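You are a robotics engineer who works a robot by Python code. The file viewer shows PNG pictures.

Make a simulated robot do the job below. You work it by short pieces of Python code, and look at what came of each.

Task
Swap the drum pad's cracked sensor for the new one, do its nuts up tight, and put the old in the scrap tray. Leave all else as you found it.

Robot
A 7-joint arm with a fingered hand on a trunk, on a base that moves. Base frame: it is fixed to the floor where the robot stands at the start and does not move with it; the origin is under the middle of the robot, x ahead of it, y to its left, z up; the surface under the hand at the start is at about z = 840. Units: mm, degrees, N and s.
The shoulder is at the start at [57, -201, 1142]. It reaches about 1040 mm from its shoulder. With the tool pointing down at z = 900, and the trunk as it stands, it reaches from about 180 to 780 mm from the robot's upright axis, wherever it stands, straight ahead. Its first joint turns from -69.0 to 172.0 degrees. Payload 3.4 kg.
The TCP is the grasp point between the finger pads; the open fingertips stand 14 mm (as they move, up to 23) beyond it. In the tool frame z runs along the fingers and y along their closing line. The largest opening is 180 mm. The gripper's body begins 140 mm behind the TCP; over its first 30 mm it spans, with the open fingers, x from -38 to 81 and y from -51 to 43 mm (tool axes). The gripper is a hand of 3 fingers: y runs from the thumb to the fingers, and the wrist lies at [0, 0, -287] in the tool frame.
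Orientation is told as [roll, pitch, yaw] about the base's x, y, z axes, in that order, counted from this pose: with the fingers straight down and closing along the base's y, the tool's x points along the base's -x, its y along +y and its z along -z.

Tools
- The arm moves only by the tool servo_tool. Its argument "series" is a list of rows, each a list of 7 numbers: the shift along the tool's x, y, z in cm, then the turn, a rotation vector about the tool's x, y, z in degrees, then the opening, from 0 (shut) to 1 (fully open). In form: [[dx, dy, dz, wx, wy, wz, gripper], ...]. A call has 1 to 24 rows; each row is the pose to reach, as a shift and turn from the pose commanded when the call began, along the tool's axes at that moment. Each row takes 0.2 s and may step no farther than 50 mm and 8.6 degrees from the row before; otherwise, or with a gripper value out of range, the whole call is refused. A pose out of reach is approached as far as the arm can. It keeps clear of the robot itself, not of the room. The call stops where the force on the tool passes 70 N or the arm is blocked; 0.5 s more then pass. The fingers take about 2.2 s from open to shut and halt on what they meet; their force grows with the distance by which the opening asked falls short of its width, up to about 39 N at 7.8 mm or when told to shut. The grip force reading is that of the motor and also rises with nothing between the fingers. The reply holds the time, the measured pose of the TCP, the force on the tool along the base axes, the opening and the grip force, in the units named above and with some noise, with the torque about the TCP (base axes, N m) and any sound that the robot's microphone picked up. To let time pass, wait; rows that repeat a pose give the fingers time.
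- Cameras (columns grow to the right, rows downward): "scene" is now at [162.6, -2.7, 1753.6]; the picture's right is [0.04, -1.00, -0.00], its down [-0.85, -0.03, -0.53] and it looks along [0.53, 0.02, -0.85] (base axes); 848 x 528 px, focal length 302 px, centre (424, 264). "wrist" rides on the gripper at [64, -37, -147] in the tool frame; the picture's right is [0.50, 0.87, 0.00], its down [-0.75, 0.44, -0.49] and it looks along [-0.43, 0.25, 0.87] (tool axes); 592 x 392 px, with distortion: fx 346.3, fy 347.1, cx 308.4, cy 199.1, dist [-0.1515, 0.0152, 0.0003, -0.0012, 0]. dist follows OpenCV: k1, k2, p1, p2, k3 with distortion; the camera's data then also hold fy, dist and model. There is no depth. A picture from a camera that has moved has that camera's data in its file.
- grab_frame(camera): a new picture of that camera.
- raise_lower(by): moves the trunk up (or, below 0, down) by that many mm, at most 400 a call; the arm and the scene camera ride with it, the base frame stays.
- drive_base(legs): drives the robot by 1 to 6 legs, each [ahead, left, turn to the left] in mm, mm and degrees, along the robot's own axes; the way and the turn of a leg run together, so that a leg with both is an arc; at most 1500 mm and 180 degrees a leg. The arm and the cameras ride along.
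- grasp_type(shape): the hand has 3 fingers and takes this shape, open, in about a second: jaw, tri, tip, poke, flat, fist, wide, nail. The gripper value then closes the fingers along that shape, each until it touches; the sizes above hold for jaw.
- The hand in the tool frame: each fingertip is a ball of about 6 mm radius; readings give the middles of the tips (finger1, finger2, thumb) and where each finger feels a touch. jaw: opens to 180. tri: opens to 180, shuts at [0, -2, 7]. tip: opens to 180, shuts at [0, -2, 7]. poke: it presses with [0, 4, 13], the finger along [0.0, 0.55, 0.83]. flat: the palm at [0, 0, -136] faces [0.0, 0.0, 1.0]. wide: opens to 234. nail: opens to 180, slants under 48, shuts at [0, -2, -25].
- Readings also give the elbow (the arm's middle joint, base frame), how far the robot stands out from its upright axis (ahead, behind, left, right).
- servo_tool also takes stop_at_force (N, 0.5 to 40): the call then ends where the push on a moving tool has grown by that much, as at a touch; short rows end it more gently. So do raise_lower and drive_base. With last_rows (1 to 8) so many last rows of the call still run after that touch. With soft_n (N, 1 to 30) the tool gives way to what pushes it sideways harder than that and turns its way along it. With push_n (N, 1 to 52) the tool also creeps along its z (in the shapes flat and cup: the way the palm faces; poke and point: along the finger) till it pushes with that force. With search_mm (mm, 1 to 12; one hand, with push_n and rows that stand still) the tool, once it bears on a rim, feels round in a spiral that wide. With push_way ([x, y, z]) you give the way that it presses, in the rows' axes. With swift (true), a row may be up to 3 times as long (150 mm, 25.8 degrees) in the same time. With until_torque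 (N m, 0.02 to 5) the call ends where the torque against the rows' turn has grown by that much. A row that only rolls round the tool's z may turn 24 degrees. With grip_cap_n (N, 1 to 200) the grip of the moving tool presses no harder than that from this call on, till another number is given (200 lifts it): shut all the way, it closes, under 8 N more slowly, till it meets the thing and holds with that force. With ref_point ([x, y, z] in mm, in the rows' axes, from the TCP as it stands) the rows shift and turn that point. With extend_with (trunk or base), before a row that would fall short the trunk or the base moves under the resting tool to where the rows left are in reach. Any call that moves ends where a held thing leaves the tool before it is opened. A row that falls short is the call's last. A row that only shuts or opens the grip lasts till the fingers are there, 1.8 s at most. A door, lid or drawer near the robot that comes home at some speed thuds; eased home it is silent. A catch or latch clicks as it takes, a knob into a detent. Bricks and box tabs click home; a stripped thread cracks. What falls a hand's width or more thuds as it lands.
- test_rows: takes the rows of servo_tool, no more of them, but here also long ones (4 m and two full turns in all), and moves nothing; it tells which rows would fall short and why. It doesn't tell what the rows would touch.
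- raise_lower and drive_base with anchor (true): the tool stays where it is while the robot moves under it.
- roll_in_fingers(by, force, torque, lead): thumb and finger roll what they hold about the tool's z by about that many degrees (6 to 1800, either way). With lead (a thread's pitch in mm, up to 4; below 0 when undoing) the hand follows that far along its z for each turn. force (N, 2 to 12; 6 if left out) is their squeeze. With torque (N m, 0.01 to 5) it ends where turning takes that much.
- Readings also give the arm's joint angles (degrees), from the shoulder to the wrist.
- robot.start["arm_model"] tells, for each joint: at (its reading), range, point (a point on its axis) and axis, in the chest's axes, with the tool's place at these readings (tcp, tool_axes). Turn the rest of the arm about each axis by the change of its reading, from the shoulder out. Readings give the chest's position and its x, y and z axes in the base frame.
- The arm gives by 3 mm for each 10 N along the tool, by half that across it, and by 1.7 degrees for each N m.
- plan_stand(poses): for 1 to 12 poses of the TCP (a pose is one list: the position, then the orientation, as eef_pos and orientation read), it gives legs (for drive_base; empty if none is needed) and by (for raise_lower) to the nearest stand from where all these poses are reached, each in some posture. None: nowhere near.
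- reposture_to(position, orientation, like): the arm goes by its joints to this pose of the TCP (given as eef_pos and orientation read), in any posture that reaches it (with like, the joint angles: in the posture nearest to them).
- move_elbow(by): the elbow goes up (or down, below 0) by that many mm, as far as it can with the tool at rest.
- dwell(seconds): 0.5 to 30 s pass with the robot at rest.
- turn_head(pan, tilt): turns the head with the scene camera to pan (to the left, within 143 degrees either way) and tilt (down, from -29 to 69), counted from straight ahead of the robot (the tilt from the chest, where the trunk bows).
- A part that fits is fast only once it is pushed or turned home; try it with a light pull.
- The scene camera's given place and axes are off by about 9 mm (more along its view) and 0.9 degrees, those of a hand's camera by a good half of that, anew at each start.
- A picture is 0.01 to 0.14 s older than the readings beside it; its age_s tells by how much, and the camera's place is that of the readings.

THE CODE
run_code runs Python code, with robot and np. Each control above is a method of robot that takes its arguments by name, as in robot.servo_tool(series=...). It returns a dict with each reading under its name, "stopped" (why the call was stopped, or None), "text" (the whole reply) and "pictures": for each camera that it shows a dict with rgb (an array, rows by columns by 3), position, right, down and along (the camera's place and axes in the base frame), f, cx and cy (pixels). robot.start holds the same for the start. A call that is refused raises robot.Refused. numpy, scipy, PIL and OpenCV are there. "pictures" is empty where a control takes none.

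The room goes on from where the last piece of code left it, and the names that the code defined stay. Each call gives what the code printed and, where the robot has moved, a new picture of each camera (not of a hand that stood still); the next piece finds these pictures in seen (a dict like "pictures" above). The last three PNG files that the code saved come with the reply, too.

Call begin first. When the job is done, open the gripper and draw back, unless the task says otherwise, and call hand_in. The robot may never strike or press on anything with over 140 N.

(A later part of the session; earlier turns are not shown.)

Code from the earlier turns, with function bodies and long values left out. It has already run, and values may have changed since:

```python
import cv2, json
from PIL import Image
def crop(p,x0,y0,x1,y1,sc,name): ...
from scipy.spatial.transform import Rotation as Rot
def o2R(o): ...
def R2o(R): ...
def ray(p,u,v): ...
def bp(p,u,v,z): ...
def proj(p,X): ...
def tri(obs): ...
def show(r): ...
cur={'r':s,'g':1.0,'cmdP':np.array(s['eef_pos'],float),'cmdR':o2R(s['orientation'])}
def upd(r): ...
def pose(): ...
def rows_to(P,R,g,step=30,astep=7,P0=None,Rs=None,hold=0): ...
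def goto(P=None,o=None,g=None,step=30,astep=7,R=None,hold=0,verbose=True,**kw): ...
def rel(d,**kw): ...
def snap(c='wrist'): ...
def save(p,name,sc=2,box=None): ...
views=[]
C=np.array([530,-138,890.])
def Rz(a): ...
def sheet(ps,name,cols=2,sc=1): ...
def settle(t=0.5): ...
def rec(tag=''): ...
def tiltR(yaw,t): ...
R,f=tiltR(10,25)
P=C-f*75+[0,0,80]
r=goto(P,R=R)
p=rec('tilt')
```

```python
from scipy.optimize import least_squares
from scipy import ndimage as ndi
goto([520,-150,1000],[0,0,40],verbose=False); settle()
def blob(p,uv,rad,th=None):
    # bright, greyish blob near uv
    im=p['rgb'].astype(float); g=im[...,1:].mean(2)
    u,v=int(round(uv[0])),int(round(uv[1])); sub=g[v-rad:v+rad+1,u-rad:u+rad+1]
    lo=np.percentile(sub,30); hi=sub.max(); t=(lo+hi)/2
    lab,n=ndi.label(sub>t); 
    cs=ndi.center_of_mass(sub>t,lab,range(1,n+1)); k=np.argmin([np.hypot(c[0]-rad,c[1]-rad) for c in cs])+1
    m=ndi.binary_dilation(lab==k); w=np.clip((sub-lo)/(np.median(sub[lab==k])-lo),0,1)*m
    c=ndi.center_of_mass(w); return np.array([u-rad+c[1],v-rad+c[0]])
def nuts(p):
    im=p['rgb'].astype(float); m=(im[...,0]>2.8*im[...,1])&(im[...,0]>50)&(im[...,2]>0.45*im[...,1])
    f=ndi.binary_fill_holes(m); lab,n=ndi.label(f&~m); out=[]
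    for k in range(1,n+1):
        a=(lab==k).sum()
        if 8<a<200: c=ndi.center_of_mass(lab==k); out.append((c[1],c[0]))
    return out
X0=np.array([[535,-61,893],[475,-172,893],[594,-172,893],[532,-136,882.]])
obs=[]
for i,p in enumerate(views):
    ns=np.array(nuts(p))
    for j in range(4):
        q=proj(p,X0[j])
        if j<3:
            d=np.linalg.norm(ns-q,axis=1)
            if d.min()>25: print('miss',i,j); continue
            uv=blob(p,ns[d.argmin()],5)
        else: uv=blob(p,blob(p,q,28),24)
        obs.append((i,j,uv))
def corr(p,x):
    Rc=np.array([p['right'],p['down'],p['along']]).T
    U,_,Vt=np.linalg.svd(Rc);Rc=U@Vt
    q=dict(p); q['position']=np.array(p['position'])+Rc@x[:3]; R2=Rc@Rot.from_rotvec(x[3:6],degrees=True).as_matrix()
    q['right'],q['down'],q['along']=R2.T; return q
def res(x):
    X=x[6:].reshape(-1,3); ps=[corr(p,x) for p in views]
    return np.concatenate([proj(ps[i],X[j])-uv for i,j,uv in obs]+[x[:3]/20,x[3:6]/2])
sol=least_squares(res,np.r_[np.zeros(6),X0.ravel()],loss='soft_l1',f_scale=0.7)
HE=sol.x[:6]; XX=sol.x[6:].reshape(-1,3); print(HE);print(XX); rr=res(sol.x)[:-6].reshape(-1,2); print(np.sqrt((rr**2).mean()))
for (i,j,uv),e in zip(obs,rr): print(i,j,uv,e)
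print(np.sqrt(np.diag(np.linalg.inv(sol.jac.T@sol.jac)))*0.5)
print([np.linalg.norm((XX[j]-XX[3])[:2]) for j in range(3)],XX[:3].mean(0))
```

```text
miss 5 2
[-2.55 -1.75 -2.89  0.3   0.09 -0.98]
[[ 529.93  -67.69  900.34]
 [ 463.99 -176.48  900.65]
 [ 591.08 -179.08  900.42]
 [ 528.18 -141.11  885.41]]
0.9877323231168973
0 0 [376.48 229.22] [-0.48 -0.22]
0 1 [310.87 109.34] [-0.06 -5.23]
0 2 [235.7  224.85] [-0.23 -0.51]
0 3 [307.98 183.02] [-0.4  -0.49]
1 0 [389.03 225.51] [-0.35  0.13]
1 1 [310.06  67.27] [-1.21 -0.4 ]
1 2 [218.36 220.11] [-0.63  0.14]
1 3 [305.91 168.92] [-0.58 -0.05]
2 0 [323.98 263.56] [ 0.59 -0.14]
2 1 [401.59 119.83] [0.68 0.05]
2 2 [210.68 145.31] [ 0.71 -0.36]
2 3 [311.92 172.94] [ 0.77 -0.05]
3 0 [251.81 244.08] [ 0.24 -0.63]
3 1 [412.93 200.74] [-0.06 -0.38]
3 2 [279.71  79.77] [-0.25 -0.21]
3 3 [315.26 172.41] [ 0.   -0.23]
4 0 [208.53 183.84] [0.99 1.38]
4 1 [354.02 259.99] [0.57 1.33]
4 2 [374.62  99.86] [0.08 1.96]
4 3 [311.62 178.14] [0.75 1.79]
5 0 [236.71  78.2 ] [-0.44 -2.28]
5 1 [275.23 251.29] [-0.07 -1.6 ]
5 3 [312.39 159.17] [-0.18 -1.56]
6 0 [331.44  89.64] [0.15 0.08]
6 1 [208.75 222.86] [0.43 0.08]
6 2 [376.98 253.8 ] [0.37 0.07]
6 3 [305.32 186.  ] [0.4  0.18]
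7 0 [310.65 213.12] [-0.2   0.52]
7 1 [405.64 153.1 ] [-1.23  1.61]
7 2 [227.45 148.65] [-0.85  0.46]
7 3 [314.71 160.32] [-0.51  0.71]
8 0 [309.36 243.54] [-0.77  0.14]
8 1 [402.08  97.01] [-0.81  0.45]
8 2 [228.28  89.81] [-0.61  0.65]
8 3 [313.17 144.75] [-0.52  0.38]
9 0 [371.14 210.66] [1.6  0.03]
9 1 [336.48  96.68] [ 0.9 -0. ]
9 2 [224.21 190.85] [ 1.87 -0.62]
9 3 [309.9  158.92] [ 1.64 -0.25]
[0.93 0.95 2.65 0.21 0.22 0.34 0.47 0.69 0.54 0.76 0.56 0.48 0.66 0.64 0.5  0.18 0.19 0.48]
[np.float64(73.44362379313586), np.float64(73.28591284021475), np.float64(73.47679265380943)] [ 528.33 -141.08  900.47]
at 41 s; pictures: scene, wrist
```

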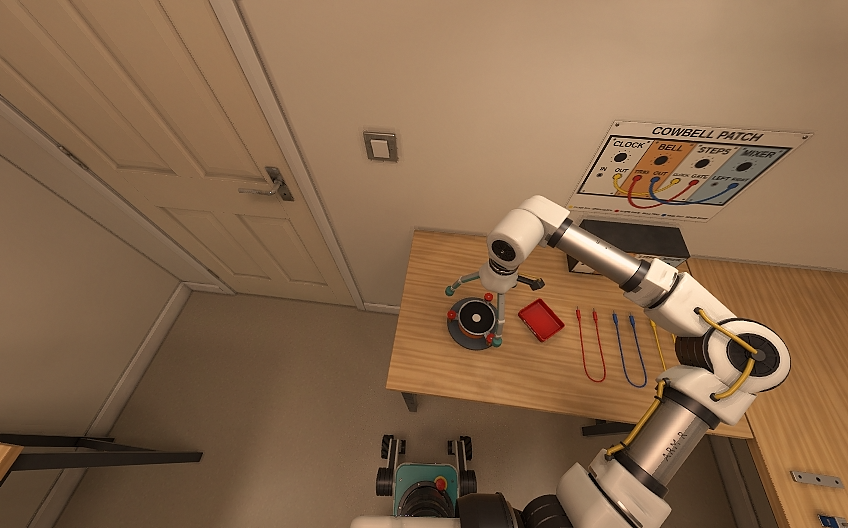

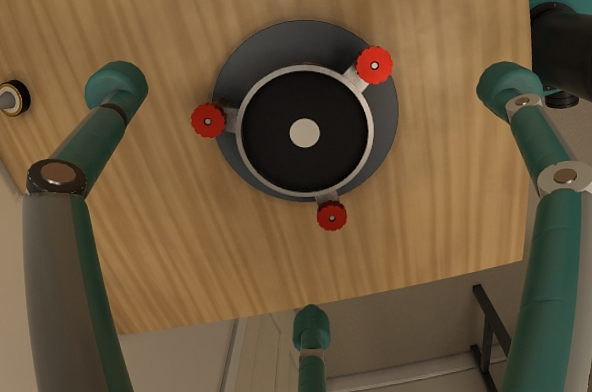

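```python
ST=XX[:3].copy(); C0=np.r_[XX[:3,:2].mean(0)]
def cam(p): return corr(p,HE)
def circ(c,r,z,n=72): 
    a=np.linspace(0,2*np.pi,n); return np.c_[c[0]+r*np.cos(a),c[1]+r*np.sin(a),np.full(n,z)]
def overlay(p,curves,name,box=None,sc=4,shift=(0,0),gain=1.0,dots=True):
    q=cam(p); h,w=p['rgb'].shape[:2]
    if box is None: box=(0,0,w,h)
    x0,y0,x1,y1=box
    rgb=(255*(p['rgb']/255.)**(1/gain)).astype(np.uint8)
    im=np.array(Image.fromarray(rgb[y0:y1,x0:x1]).resize((int((x1-x0)*sc),int((y1-y0)*sc)),Image.LANCZOS))
    cols=[(0,255,0),(0,255,255),(255,255,0),(255,0,255),(80,120,255),(255,255,255)]
    for k,cv in enumerate(curves):
        for X in np.atleast_2d(cv):
            u=(proj(q,X)+shift-[x0,y0]+0.5)*sc-0.5
            if abs(u).max()<1e4: cv2.circle(im,(int(round(u[0])),int(round(u[1]))),1,cols[k%6],-1)
    Image.fromarray(im).save(name)
cv=[circ(C0,52,891),circ(C0,52,879),circ(C0,84,846),circ(C0,84,840)]
cv+=[np.vstack([circ(c,13,902,24) for c in ST]),np.vstack([circ(c,13,890,24) for c in ST])]
overlay(views[7],cv,'a.png',(190,30,440,230),6,shift=(0.6,-0.7),gain=1.4)
overlay(views[8],cv,'b.png',(190,40,440,280),5,shift=(0.6,-0.4),gain=1.4)
```

```text
at 41 s; pictures: a.png, b.png
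```

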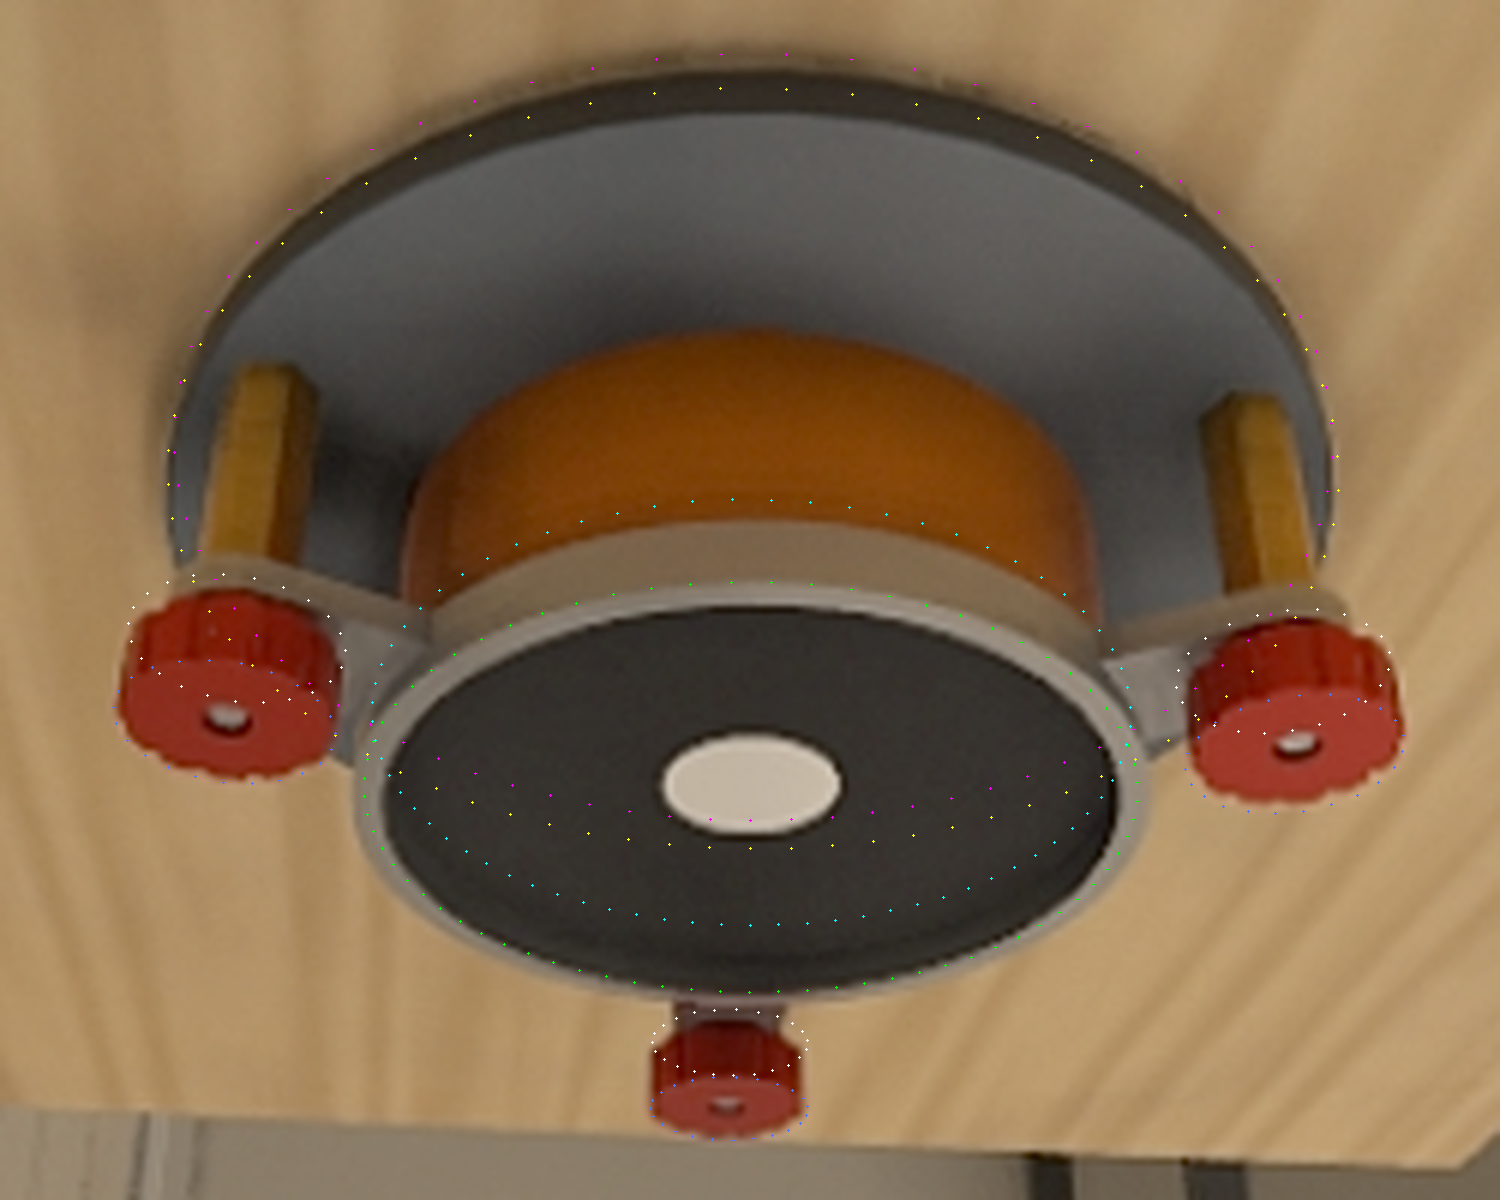

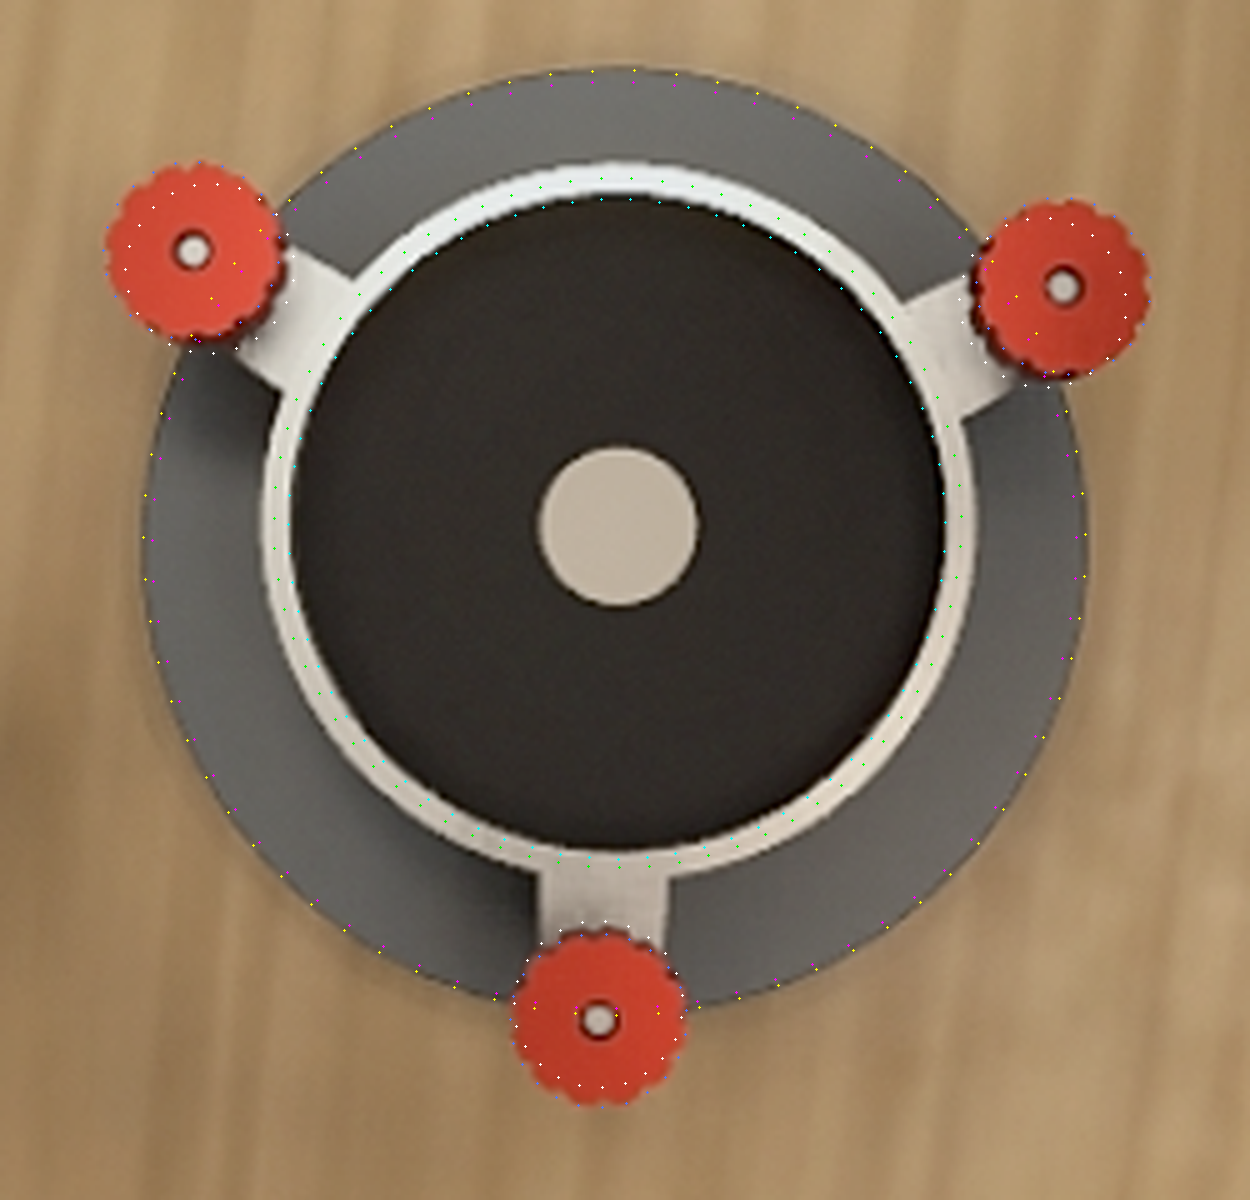

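```python
print(bp(cam(views[8]),53,24,855))
for yaw in (0,60,120):
    print(robot.test_rows(series=rows_to([785,-265,855],o2R([0,0,yaw]),1.0,step=400,astep=100))['text'])
r=goto([715,-280,960],[0,0,0]); print(r['joint angles'],r['elbow'])
p=rec('new'); save(p,'a.png',2)
```

```text
[ 780.28 -262.19  855.  ]
every row is in reach
fingertips at the last pose, as now bent (base frame): [[702.0, -217.0, 849.0], [868.0, -217.0, 850.0], [785.0, -361.0, 850.0]]
every row is in reach
fingertips at the last pose, as now bent (base frame): [[702.0, -313.0, 849.0], [785.0, -169.0, 849.0], [868.0, -313.0, 850.0]]
every row is in reach
fingertips at the last pose, as now bent (base frame): [[785.0, -361.0, 850.0], [702.0, -217.0, 849.0], [868.0, -217.0, 850.0]]
{'stopped': None, 'time': 44.2, 'eef_pos': [714.8, -276.8, 962.8], 'orientation': [0.0, -0.2, 0.0], 'ft_force': [0.4, -0.3, 0.4], 'ft_torque': [0.02, -0.01, 0.0], 'gripper_width': 179.6, 'finger_force': 0.0}
[119.3, 35.6, -113.3, 54.2, -70.4, 91.2, 105.4] [376.8, -401.5, 1234.0]
at 45 s; pictures: scene, wrist, a.png
```

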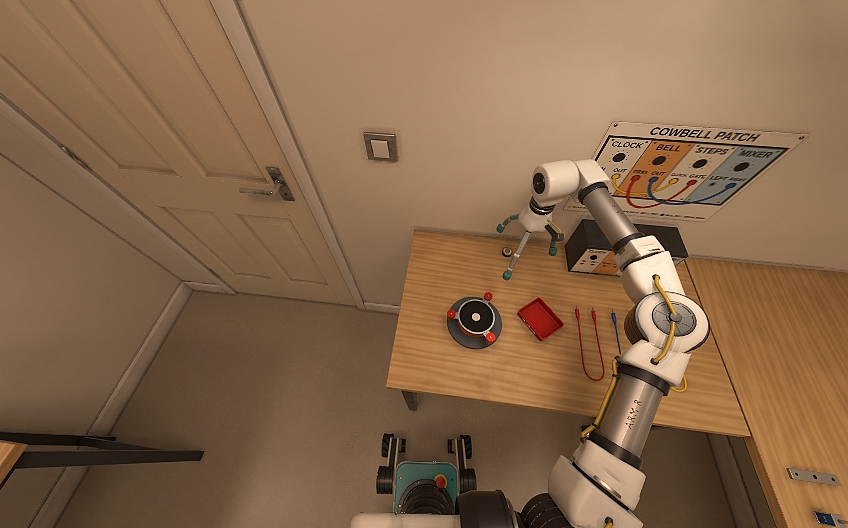

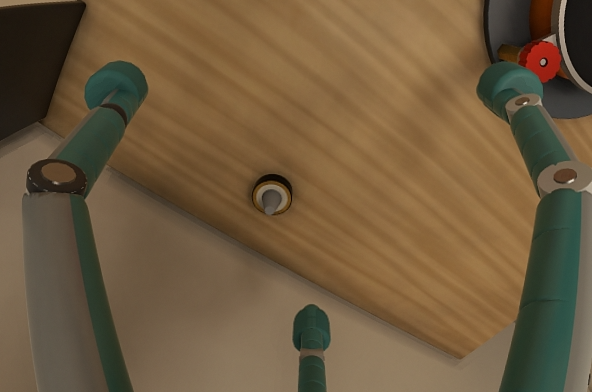

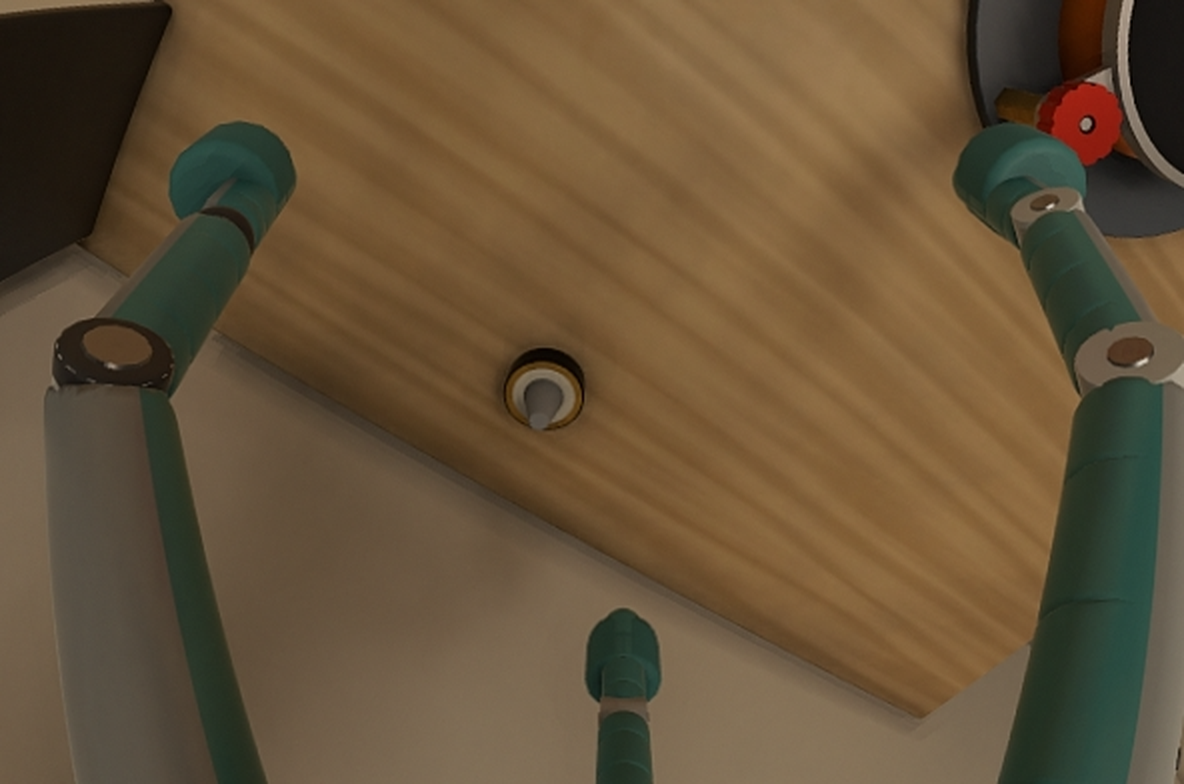

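```python
save(views[-1],'b.png',12,(235,160,310,230))
goto([680,-120,960],[0,0,60],verbose=False); settle()
r=upd(robot.grasp_type(shape='tip')); print(r['fingertips'],r['gripper_width'])
for g in (0.6,0.3,0.2,0.14,0.08):
    r=goto(g=g,hold=2,verbose=False); r=settle(); print(g,r['gripper_width'],r['fingertips'],r['finger_force'])
r=goto([690,-100,875],g=0.14); r=settle(); show(r)
rec('tips')
r=goto([690,-100,848],step=2,stop_at_force=2); print(r['text'])
r=settle(1); print(r['text'])
```

```text
[[83.0, 48.2, 6.7], [-83.5, 47.9, 6.7], [0.0, -96.7, 6.9]] 179.6
0.6 110.1 [[52.1, 29.8, 8.0], [-52.8, 29.4, 8.6], [0.1, -59.6, 7.9]] 0.0
0.3 54.2 [[29.2, 17.5, 6.8], [-28.9, 17.6, 6.9], [-0.8, -32.9, 7.2]] 0.0
0.2 36.4 [[20.5, 11.9, 6.7], [-21.0, 12.8, 7.5], [-0.4, -24.3, 7.6]] 0.0
0.14 25.9 [[16.9, 10.7, 7.0], [-15.7, 9.9, 6.4], [-0.1, -18.7, 5.9]] 0.0
0.08 13.0 [[11.6, 6.8, 8.5], [-10.5, 6.8, 8.1], [0.9, -13.7, 7.1]] 0.1
{'stopped': None, 'time': 59.7, 'eef_pos': [688.5, -99.7, 874.5], 'orientation': [0.0, 0.2, 60.1], 'ft_force': [-0.1, -0.5, 0.6], 'ft_torque': [-0.01, 0.01, -0.01], 'gripper_width': 23.7, 'finger_force': 0.1}
{'stopped': None, 'time': 60.2, 'eef_pos': [688.5, -99.7, 874.5], 'orientation': [0.0, 0.2, 60.1], 'ft_force': [-0.1, 0.3, -0.4], 'ft_torque': [-0.03, 0.01, 0.0], 'gripper_width': 23.7, 'finger_force': 0.0}
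{'stopped': "stopped in row 13: the force on the tool changed by as much as was asked; the commanded pose now lies on the row's line, as far along as the tool got", 'time': 63.8, 'eef_pos': [690.4, -98.8, 854.5], 'orientation': [0.0, 0.2, 60.1], 'ft_force': [-0.3, -0.4, 1.2], 'ft_torque': [-0.01, -0.03, 0.0], 'gripper_width': 24.3, 'finger_force': 0.0}
time: 63.8
eef_pos: [690.4, -98.8, 854.5]
orientation: [0.0, 0.2, 60.1]
ft_force: [-0.3, -0.4, 1.2]
ft_torque: [-0.01, -0.03, 0.0]
gripper_width: 24.3
finger_force: 0.0
shape: tip
fingertips: [[15.5, 10.7, 6.4], [-15.5, 9.4, 6.6], [0.0, -18.6, 6.0]]
touch: [[15.9, 9.8, 15.4], [-16.3, 8.8, 15.2], -]
joint angles: [110.9, 23.8, -111.5, 63.1, -72.5, 81.1, 65.7]
elbow: [420.2, -325.5, 1192.8]
joints allow a turn about the tool's z of: [110.0, -230.0]
trunk travel left (down, up): [-233.0, 310.0]
robot x, y, heading: [1.2, -5.0, -0.3]
stands out: [781.0, 255.0, 238.0, 417.0]
chest position: [47.8, -2.8, 1126.0]
chest axes: [[0.9888, 0.0005, -0.1494], [0.0, 1.0, 0.0033], [0.1494, -0.0032, 0.9888]]
head pan, tilt: [2.0, 57.9]
stopped in row 13: the force on the tool changed by as much as was asked; the commanded pose now lies on the row's line, as far along as the tool got
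time: 64.8
eef_pos: [690.6, -98.8, 854.4]
orientation: [0.0, 0.1, 60.1]
ft_force: [-0.1, -0.2, 0.8]
mean force: [-0.33, -0.11, 0.71]
ft_torque: [-0.02, -0.02, 0.02]
gripper_width: 24.3
finger_force: 0.1
shape: tip
fingertips: [[17.4, 9.5, 6.9], [-15.5, 9.4, 6.6], [0.0, -18.6, 6.0]]
touch: [[15.8, 10.1, 14.9], -, -]
joint angles: [110.9, 23.8, -111.5, 63.1, -72.6, 81.1, 65.8]
elbow: [420.2, -325.5, 1192.8]
trunk travel left (down, up): [-233.0, 310.0]
robot x, y, heading: [1.2, -5.0, -0.3]
stands out: [781.0, 255.0, 238.0, 417.0]
chest position: [48.0, -2.8, 1126.0]
chest axes: [[0.9888, 0.0005, -0.1496], [0.0, 1.0, 0.0033], [0.1496, -0.0033, 0.9887]]
head pan, tilt: [2.0, 57.9]
at 65 s; pictures: scene, wrist, b.png
```

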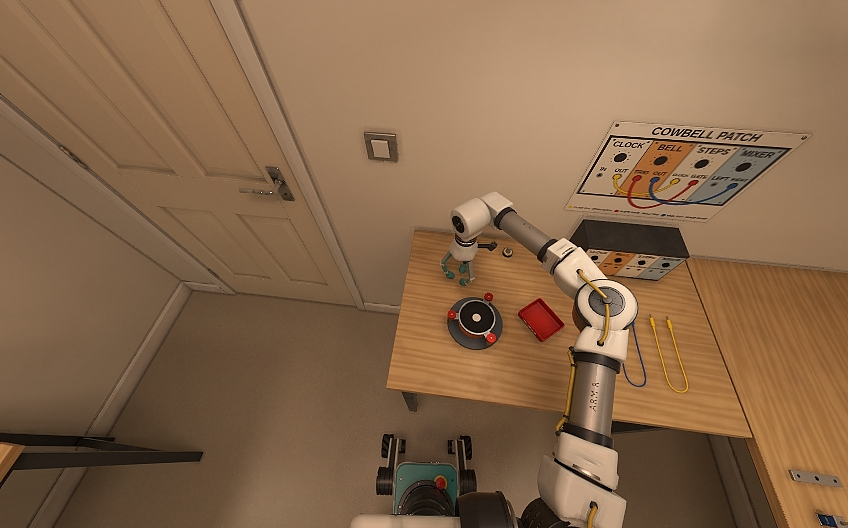

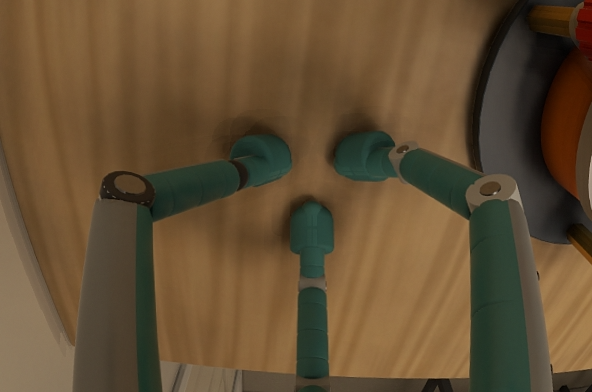

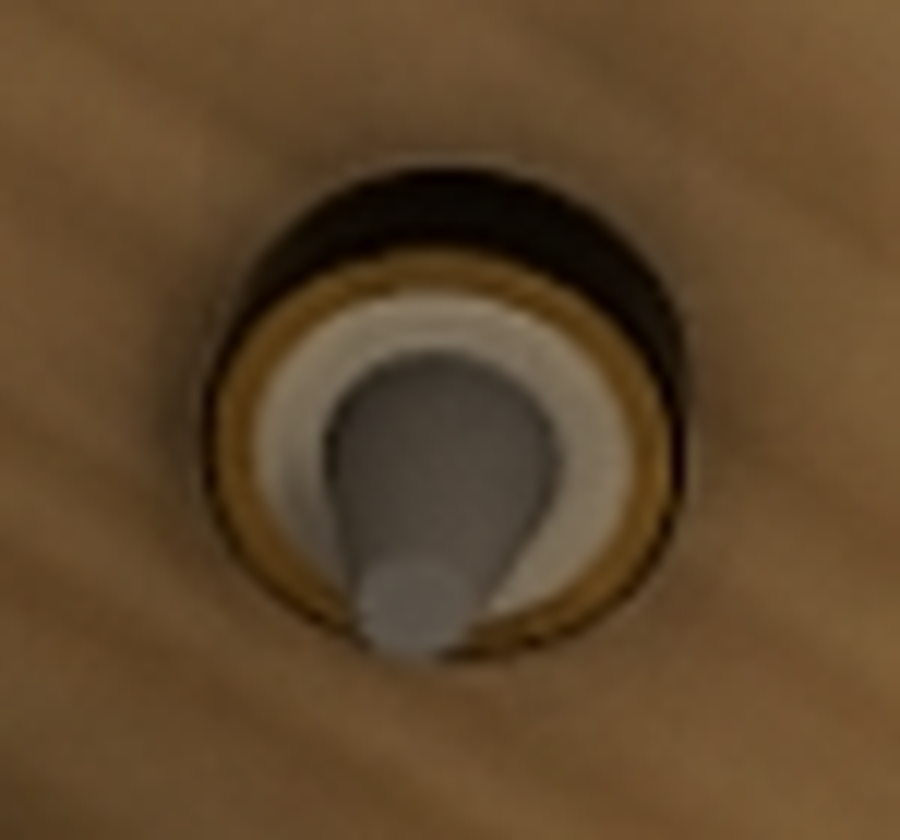

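```python
def fine(P,o=None,R=None,tol=0.5,n=3,**kw):
    if R is None: R=o2R(o) if o is not None else pose()[1]
    for i in range(n):
        r=goto(P,R=R,verbose=False,**kw)
        if r['stopped']: print('STOP',r['stopped']); break
        r=settle()
        P1,R1=pose()
        if np.linalg.norm(P1-P)<tol and Rot.from_matrix(R1.T@R).magnitude()<np.radians(0.35): break
    show(r); return r
def brief(r):
    for k in('stopped','time','eef_pos','orientation','ft_force','mean force','ft_torque','gripper_width','finger_force','fingertips','touch'):
        if k in r and r[k] is not None: print(k,r[k],end='; ')
    print()
YAW=58.7
rel([0,0,90],verbose=False); settle()
fine(np.r_[ST[0,:2],935],[0,0,YAW],g=0.3)
p=rec('overA')
overlay(p,[circ(ST[0],13,902,24),ST[0]],'a.png',(220,100,400,280),5)
goto(g=0.03,hold=2,verbose=False)
fine(np.r_[ST[0,:2],922],[0,0,YAW])
r=goto(np.r_[ST[0,:2],908],step=1,stop_at_force=1.5,verbose=False); brief(r)
brief(settle())
```

```text
{'stopped': None, 'time': 71.2, 'eef_pos': [530.3, -67.3, 934.3], 'orientation': [0.4, -0.3, 58.8], 'ft_force': [0.3, 0.7, 0.1], 'ft_torque': [-0.01, 0.05, -0.01], 'gripper_width': 53.1, 'finger_force': 0.1}
{'stopped': None, 'time': 77.3, 'eef_pos': [531.6, -67.7, 921.2], 'orientation': [0.0, 0.2, 58.8], 'ft_force': [-0.8, -0.8, -0.3], 'ft_torque': [-0.01, -0.01, 0.02], 'gripper_width': 5.9, 'finger_force': 0.0}
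stopped stopped in row 7: the force on the tool changed by as much as was asked; the commanded pose now lies on the row's line, as far along as the tool got; time 79.1; eef_pos [531.6, -66.3, 916.3]; orientation [0.0, 0.2, 58.8]; ft_force [0.5, 0.3, -0.6]; ft_torque [-0.02, -0.01, 0.04]; gripper_width 6.0; finger_force 0.1; fingertips [[8.1, 5.4, 7.1], [-8.3, 4.1, 7.1], [0.1, -8.9, 7.5]]; touch [[6.6, 4.3, 14.9], None, None]; 
time 79.6; eef_pos [531.7, -66.3, 916.1]; orientation [0.0, 0.2, 58.8]; ft_force [0.5, 0.1, 0.6]; mean force [-0.11, 0.06, 0.42]; ft_torque [-0.01, 0.01, 0.01]; gripper_width 7.7; finger_force 0.1; fingertips [[8.1, 5.4, 7.1], [-8.3, 4.1, 7.1], [0.1, -8.9, 7.5]];
at 80 s; pictures: scene, wrist, a.png
```

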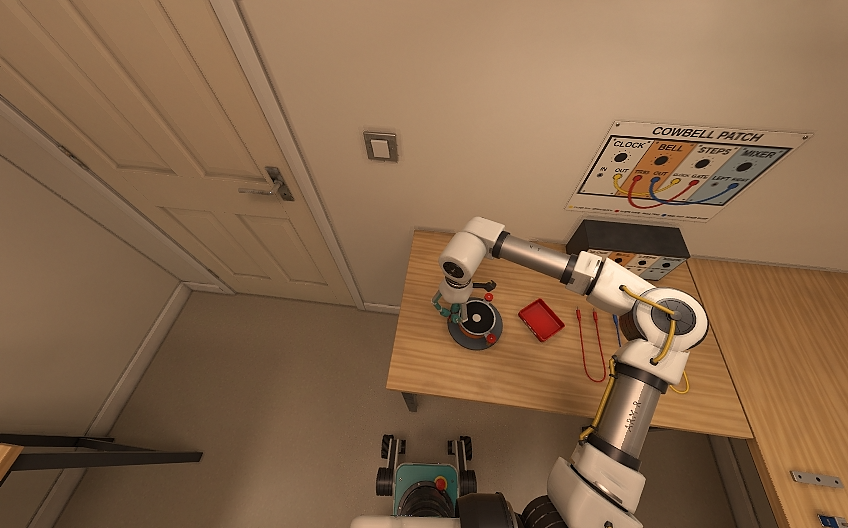

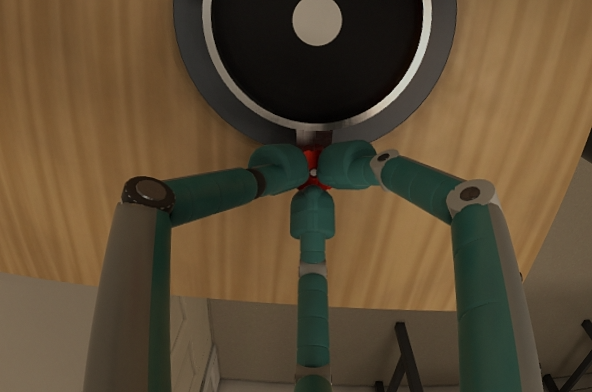

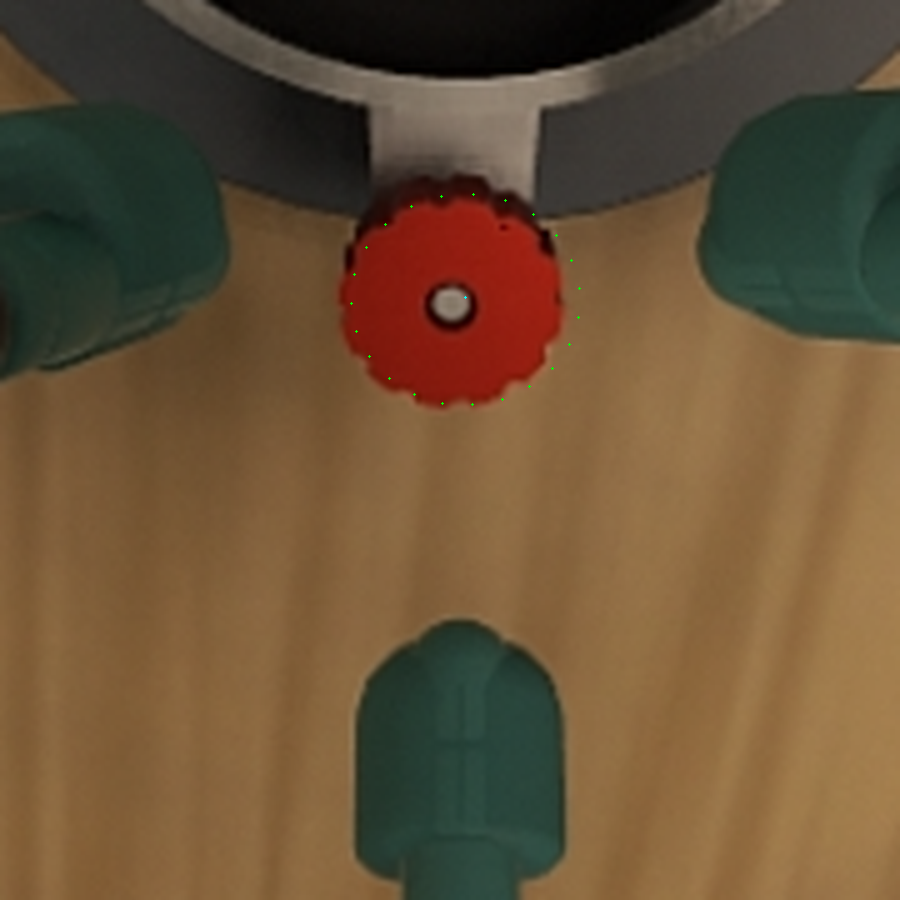

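```python
# camera in tool frame
ts=[];Rs_=[]
for p in views[4:]:
    Rc=np.array([p['right'],p['down'],p['along']]).T
    ts.append(p['R'].T@(p['position']-p['P'])); Rs_.append(p['R'].T@Rc)
print(np.array(ts).mean(0),np.array(ts).std(0))
Rm=Rot.from_matrix(Rs_).mean().as_matrix(); print(Rm.T)
TC=dict(views[0]); TC['position']=np.array(ts).mean(0); TC['right'],TC['down'],TC['along']=Rm.T
TC=corr(TC,HE); print(TC['position'])
def intool(uv,zt):
    return bp(TC,uv[0],uv[1],zt)
def stud_off(p,ztop=900.4,guess=None):
    zt=p['P'][2]-ztop
    uv=blob(p,proj(TC,[0,0,zt]) if guess is None else guess,8)
    t=intool(uv,zt); return p['R']@t+p['P'],t,uv
print(stud_off(views[-1]))
p=rec(); print(stud_off(p))
rel([0,0,5],verbose=False); goto(g=0.22,hold=2,verbose=False); settle()
r=goto([531.3,-67,906],[0,0,YAW],step=3,stop_at_force=3); p=rec(); print(p['P'],stud_off(p))
save(p,'a.png',5,(220,90,400,270))
```

```text
[  64.69  -36.31 -147.03] [0.68 0.7  1.07]
[[ 0.5   0.87  0.  ]
 [-0.75  0.43 -0.49]
 [-0.43  0.25  0.87]]
[  65.97  -39.99 -148.69]
(array([531.24, -67.41, 900.4 ]), array([-0.3 , -1.05, 33.8 ]), array([309.8 , 160.24]))
(array([530.84, -67.57, 900.4 ]), array([ 1.37, -0.1 , 15.9 ]), array([312.87, 171.93]))
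{'stopped': None, 'time': 84.3, 'eef_pos': [532.8, -69.4, 907.2], 'orientation': [0.4, -0.2, 58.4], 'ft_force': [-0.1, -0.8, -0.1], 'ft_torque': [-0.03, -0.04, 0.01], 'gripper_width': 40.1, 'finger_force': 0.1}
[532.7 -69.3 907. ] (array([531.08, -67.73, 900.42]), array([-0.46,  2.15,  6.6 ]), array([314.88, 184.68]))
at 85 s; pictures: scene, wrist, a.png
```

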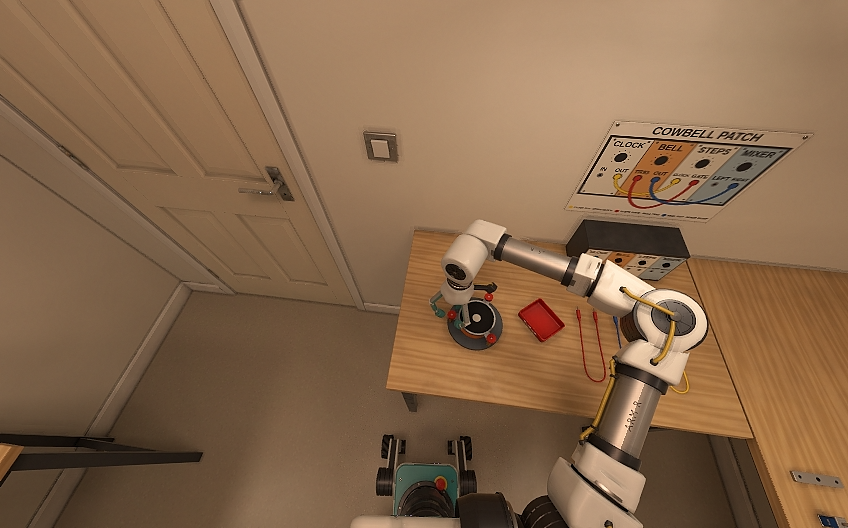

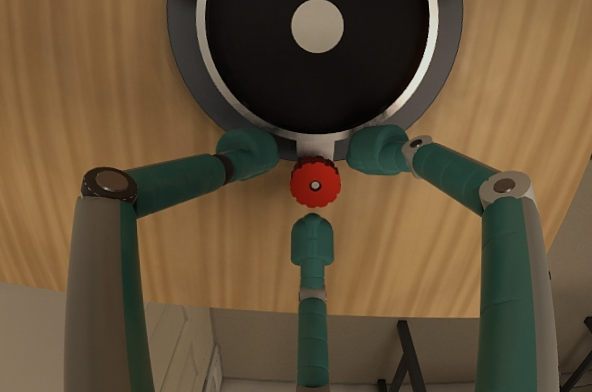

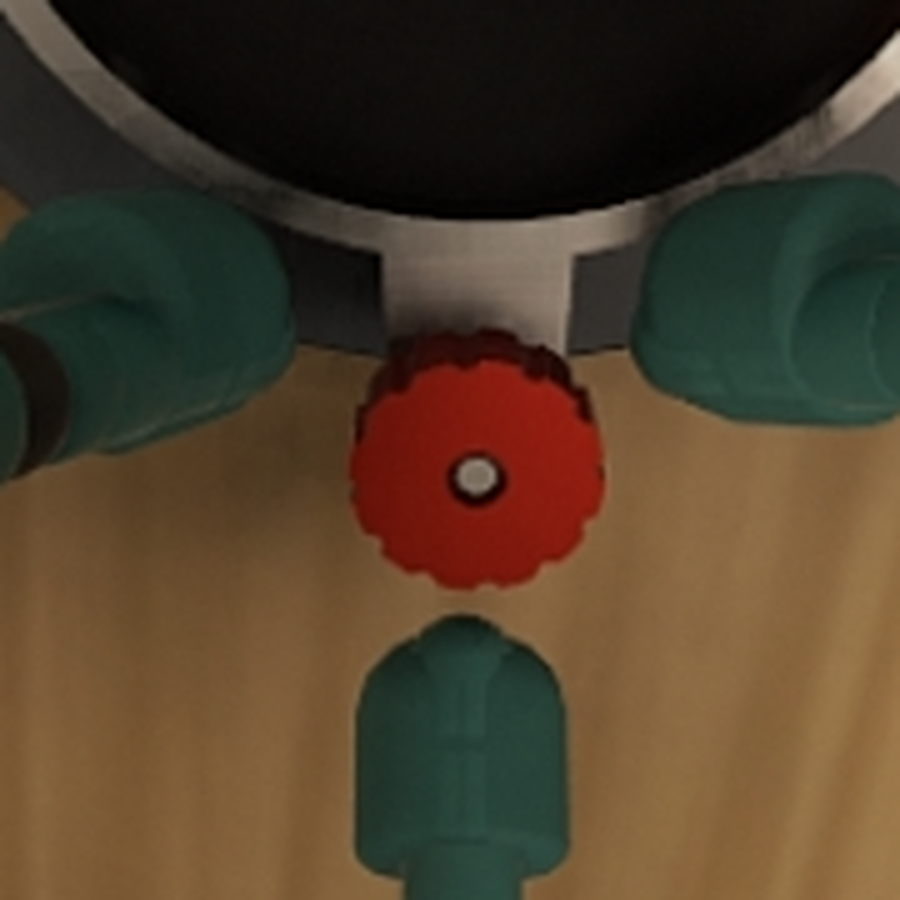

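```python
def camT(p,x):
    q=dict(p); q['position']=p['P']+p['R']@x[:3]; R2=p['R']@Rm@Rot.from_rotvec(x[3:6],degrees=True).as_matrix()
    q['right'],q['down'],q['along']=R2.T; return q
obs=[o for o in obs if not(o[0]==0 and o[1]==1)]
for i in range(10,len(views)):
    p=views[i]
    if p['tag'] in('new','tips'): continue
    obs.append((i,0,stud_off(p)[2]))
def res(x):
    X=x[6:].reshape(-1,3); ps=[camT(p,x) for p in views]
    return np.concatenate([proj(ps[i],X[j])-uv for i,j,uv in obs]+[(x[:3]-[63.7,-36.8,-147])/20,x[3:6]/2])
sol=least_squares(res,np.r_[64,-37,-147,0,0,0,XX.ravel()],loss='soft_l1',f_scale=0.7)
HT=sol.x[:6]; XX=sol.x[6:].reshape(-1,3); print(HT);print(XX); rr=res(sol.x)[:-6].reshape(-1,2); print(np.sqrt((rr**2).mean()))
for i in sorted(set(o[0] for o in obs)): print(i,np.mean([e for o,e in zip(obs,rr) if o[0]==i],0))
print(np.sqrt(np.diag(np.linalg.inv(sol.jac.T@sol.jac)))*0.4)
def cam(p): return camT(p,HT)
TC=cam({**views[0],'P':np.zeros(3),'R':np.eye(3)})
for p in views[-3:]: print(stud_off(p,XX[0,2]))
```

```text
[  65.47  -41.27 -155.03    0.77    0.28    0.38]
[[ 531.32  -66.54  900.78]
 [ 461.7  -176.17  901.58]
 [ 591.39 -181.83  900.92]
 [ 528.03 -141.6   885.6 ]]
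0.6912328208641348
0 [1.81 0.85]
1 [-0.47 -0.43]
2 [-1.41  0.21]
3 [-0.62  0.16]
4 [ 0.53 -0.08]
5 [-0.28 -0.19]
6 [0.01 0.38]
7 [-0.21  0.16]
8 [ 0.96 -0.27]
9 [ 0.31 -0.88]
12 [0.11 0.6 ]
13 [-0.26  0.24]
14 [ 0.5  -0.08]
[0.41 0.45 1.18 0.13 0.1  0.17 0.15 0.25 0.38 0.3  0.26 0.33 0.27 0.26 0.33 0.14 0.14 0.34]
(array([531.38, -66.92, 900.78]), array([-0.79, -0.91, 33.42]), array([309.8 , 160.24]))
(array([531.19, -66.67, 900.78]), array([ 0.43,  0.08, 15.52]), array([312.86, 171.94]))
(array([531.59, -66.52, 900.81]), array([-1.77,  2.36,  6.22]), array([314.88, 184.68]))
at 85 s; pictures: none, as the robot has not moved
```

```python
ST=XX[:3].copy(); ST[:,2]=901.0; C0=ST[:,:2].mean(0); YAW=57.6
def shift(d,g=None,step=3,hold=0,**kw):
    # pure shift (base axes) from the commanded pose
    P0,Rs=pose(); g=cur['g'] if g is None else g; cur['g']=g
    rows=rows_to(P0+np.array(d,float),Rs,g,step=step,hold=hold)
    for i in range(1):
        r=upd(robot.servo_tool(series=rows[:24],**kw))
    if r['stopped']: print('STOP',r['stopped'])
    return r
def centre(P,tol=0.6,n=4,gain=0.8,**kw):
    for i in range(n):
        e=np.array(P)-pose()[0]
        if np.linalg.norm(e)<tol: break
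        r=shift(e*(gain if np.linalg.norm(e)<3 else 1),**kw); 
        if r['stopped']: break
        settle()
    return pose()[0]
goto(g=0.19,verbose=False); settle()
print(centre([531.4,-66.6,905.0],stop_at_force=3))
p=rec(); print(stud_off(p,901)); brief(cur['r'])
r=shift([0,0,0],g=0.0,hold=3,grip_cap_n=8); brief(r); brief(settle())
p=rec(); save(p,'a.png',5,(220,90,400,270))
```

```text
[532.  -65.6 904.7]
(array([531.37, -66.29, 901.  ]), array([0.84, 0.2 , 3.6 ]), array([313.92, 181.08]))
time 92.9; eef_pos [532.0, -65.7, 904.6]; orientation [0.4, -0.2, 58.4]; ft_force [-0.2, 0.5, 1.2]; mean force [-0.04, 0.31, -0.18]; ft_torque [0.01, 0.02, 0.0]; gripper_width 34.8; finger_force 0.0; fingertips [[21.3, 12.1, 7.6], [-20.7, 11.2, 8.1], [0.1, -24.6, 7.1]]; 
time 95.1; eef_pos [532.1, -65.6, 904.2]; orientation [0.4, -0.1, 58.3]; ft_force [1.1, 0.4, -0.7]; mean force [0.56, 0.12, 0.0]; ft_torque [-0.03, -0.01, -0.04]; gripper_width 23.1; finger_force 8.3; fingertips [[16.5, 8.8, 7.4], [-14.0, 8.1, 7.4], [0.7, -16.9, 6.0]]; touch [[12.0, 7.4, 6.8], [-9.7, 5.8, 7.3], [-0.2, -13.3, 6.8]]; 
time 95.6; eef_pos [531.8, -65.6, 904.4]; orientation [0.4, -0.1, 58.3]; ft_force [1.7, 0.5, 0.2]; mean force [2.12, 0.23, -0.1]; ft_torque [0.02, -0.03, -0.03]; gripper_width 23.2; finger_force 8.3; fingertips [[15.8, 9.6, 7.0], [-13.7, 6.1, 7.5], [0.3, -17.2, 6.9]]; touch [[12.3, 5.9, 6.6], [-10.1, 6.3, 7.0], [0.4, -13.9, 5.8]];
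at 96 s; pictures: scene, wrist, a.png
```

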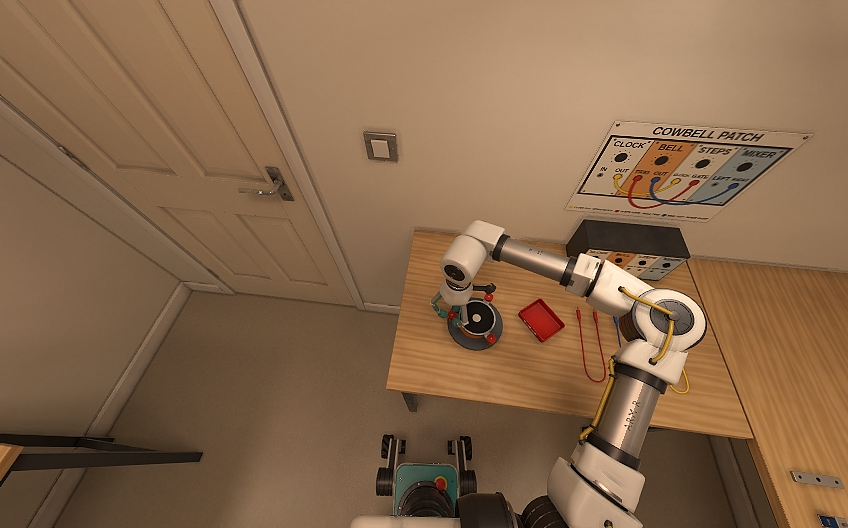

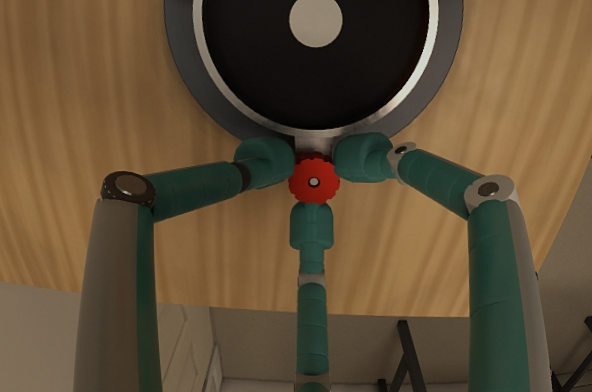

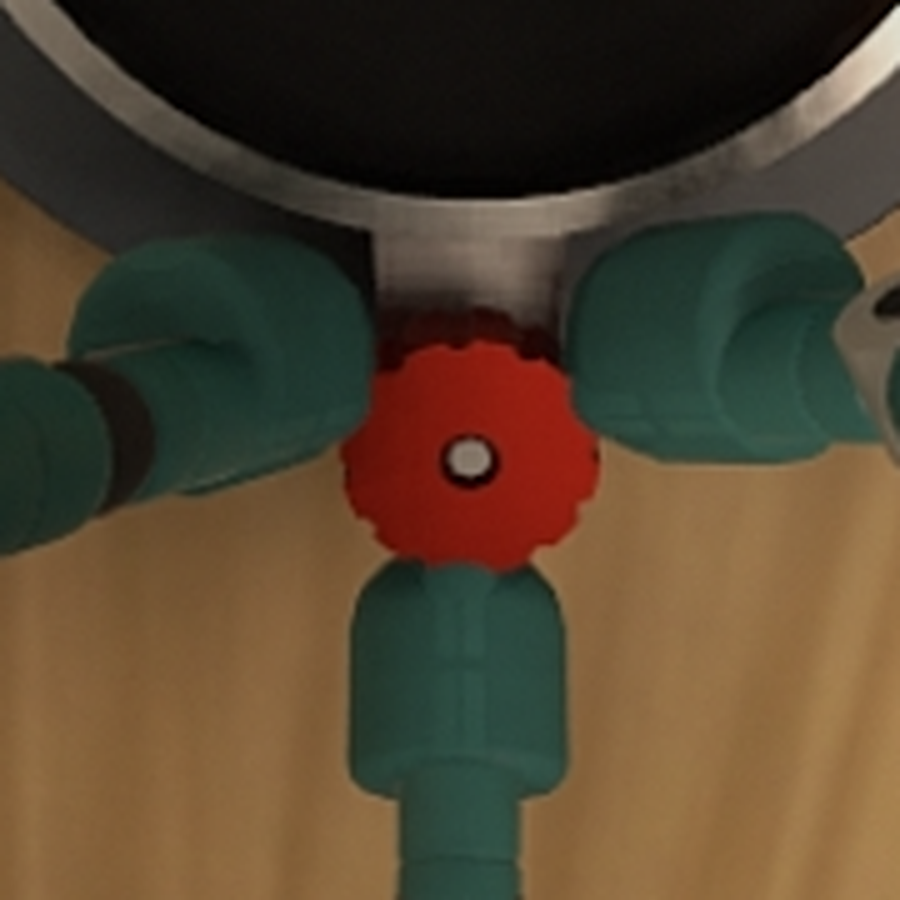

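```python
r=upd(robot.roll_in_fingers(by=-360,force=8,lead=-0.8)); print(r['text'])
p=rec(); save(p,'a.png',5,(220,90,400,270))
```

```text
time: 121.0
eef_pos: [530.9, -68.0, 908.0]
orientation: [0.1, 0.4, -121.7]
ft_force: [0.3, 1.0, -0.6]
mean force: [0.06, 0.0, 0.0]
ft_torque: [0.0, -0.04, 0.01]
gripper_width: 32.7
finger_force: 0.0
shape: tip
fingertips: [[19.8, 12.3, 7.0], [-20.8, 10.5, 7.3], [-0.2, -21.8, 7.2]]
joint angles: [103.2, 35.0, -85.2, 97.7, -85.4, 96.6, -85.3]
elbow: [395.3, -396.6, 1153.2]
trunk travel left (down, up): [-231.0, 311.0]
robot x, y, heading: [1.2, -5.0, -0.3]
stands out: [638.0, 255.0, 238.0, 472.0]
chest position: [47.9, -3.2, 1124.6]
chest axes: [[0.9885, 0.0005, -0.1514], [0.0, 1.0, 0.0035], [0.1514, -0.0035, 0.9885]]
head pan, tilt: [2.0, 57.9]
fingers rolled: -360.0
strokes: 3
at 122 s; pictures: scene, wrist, a.png
```

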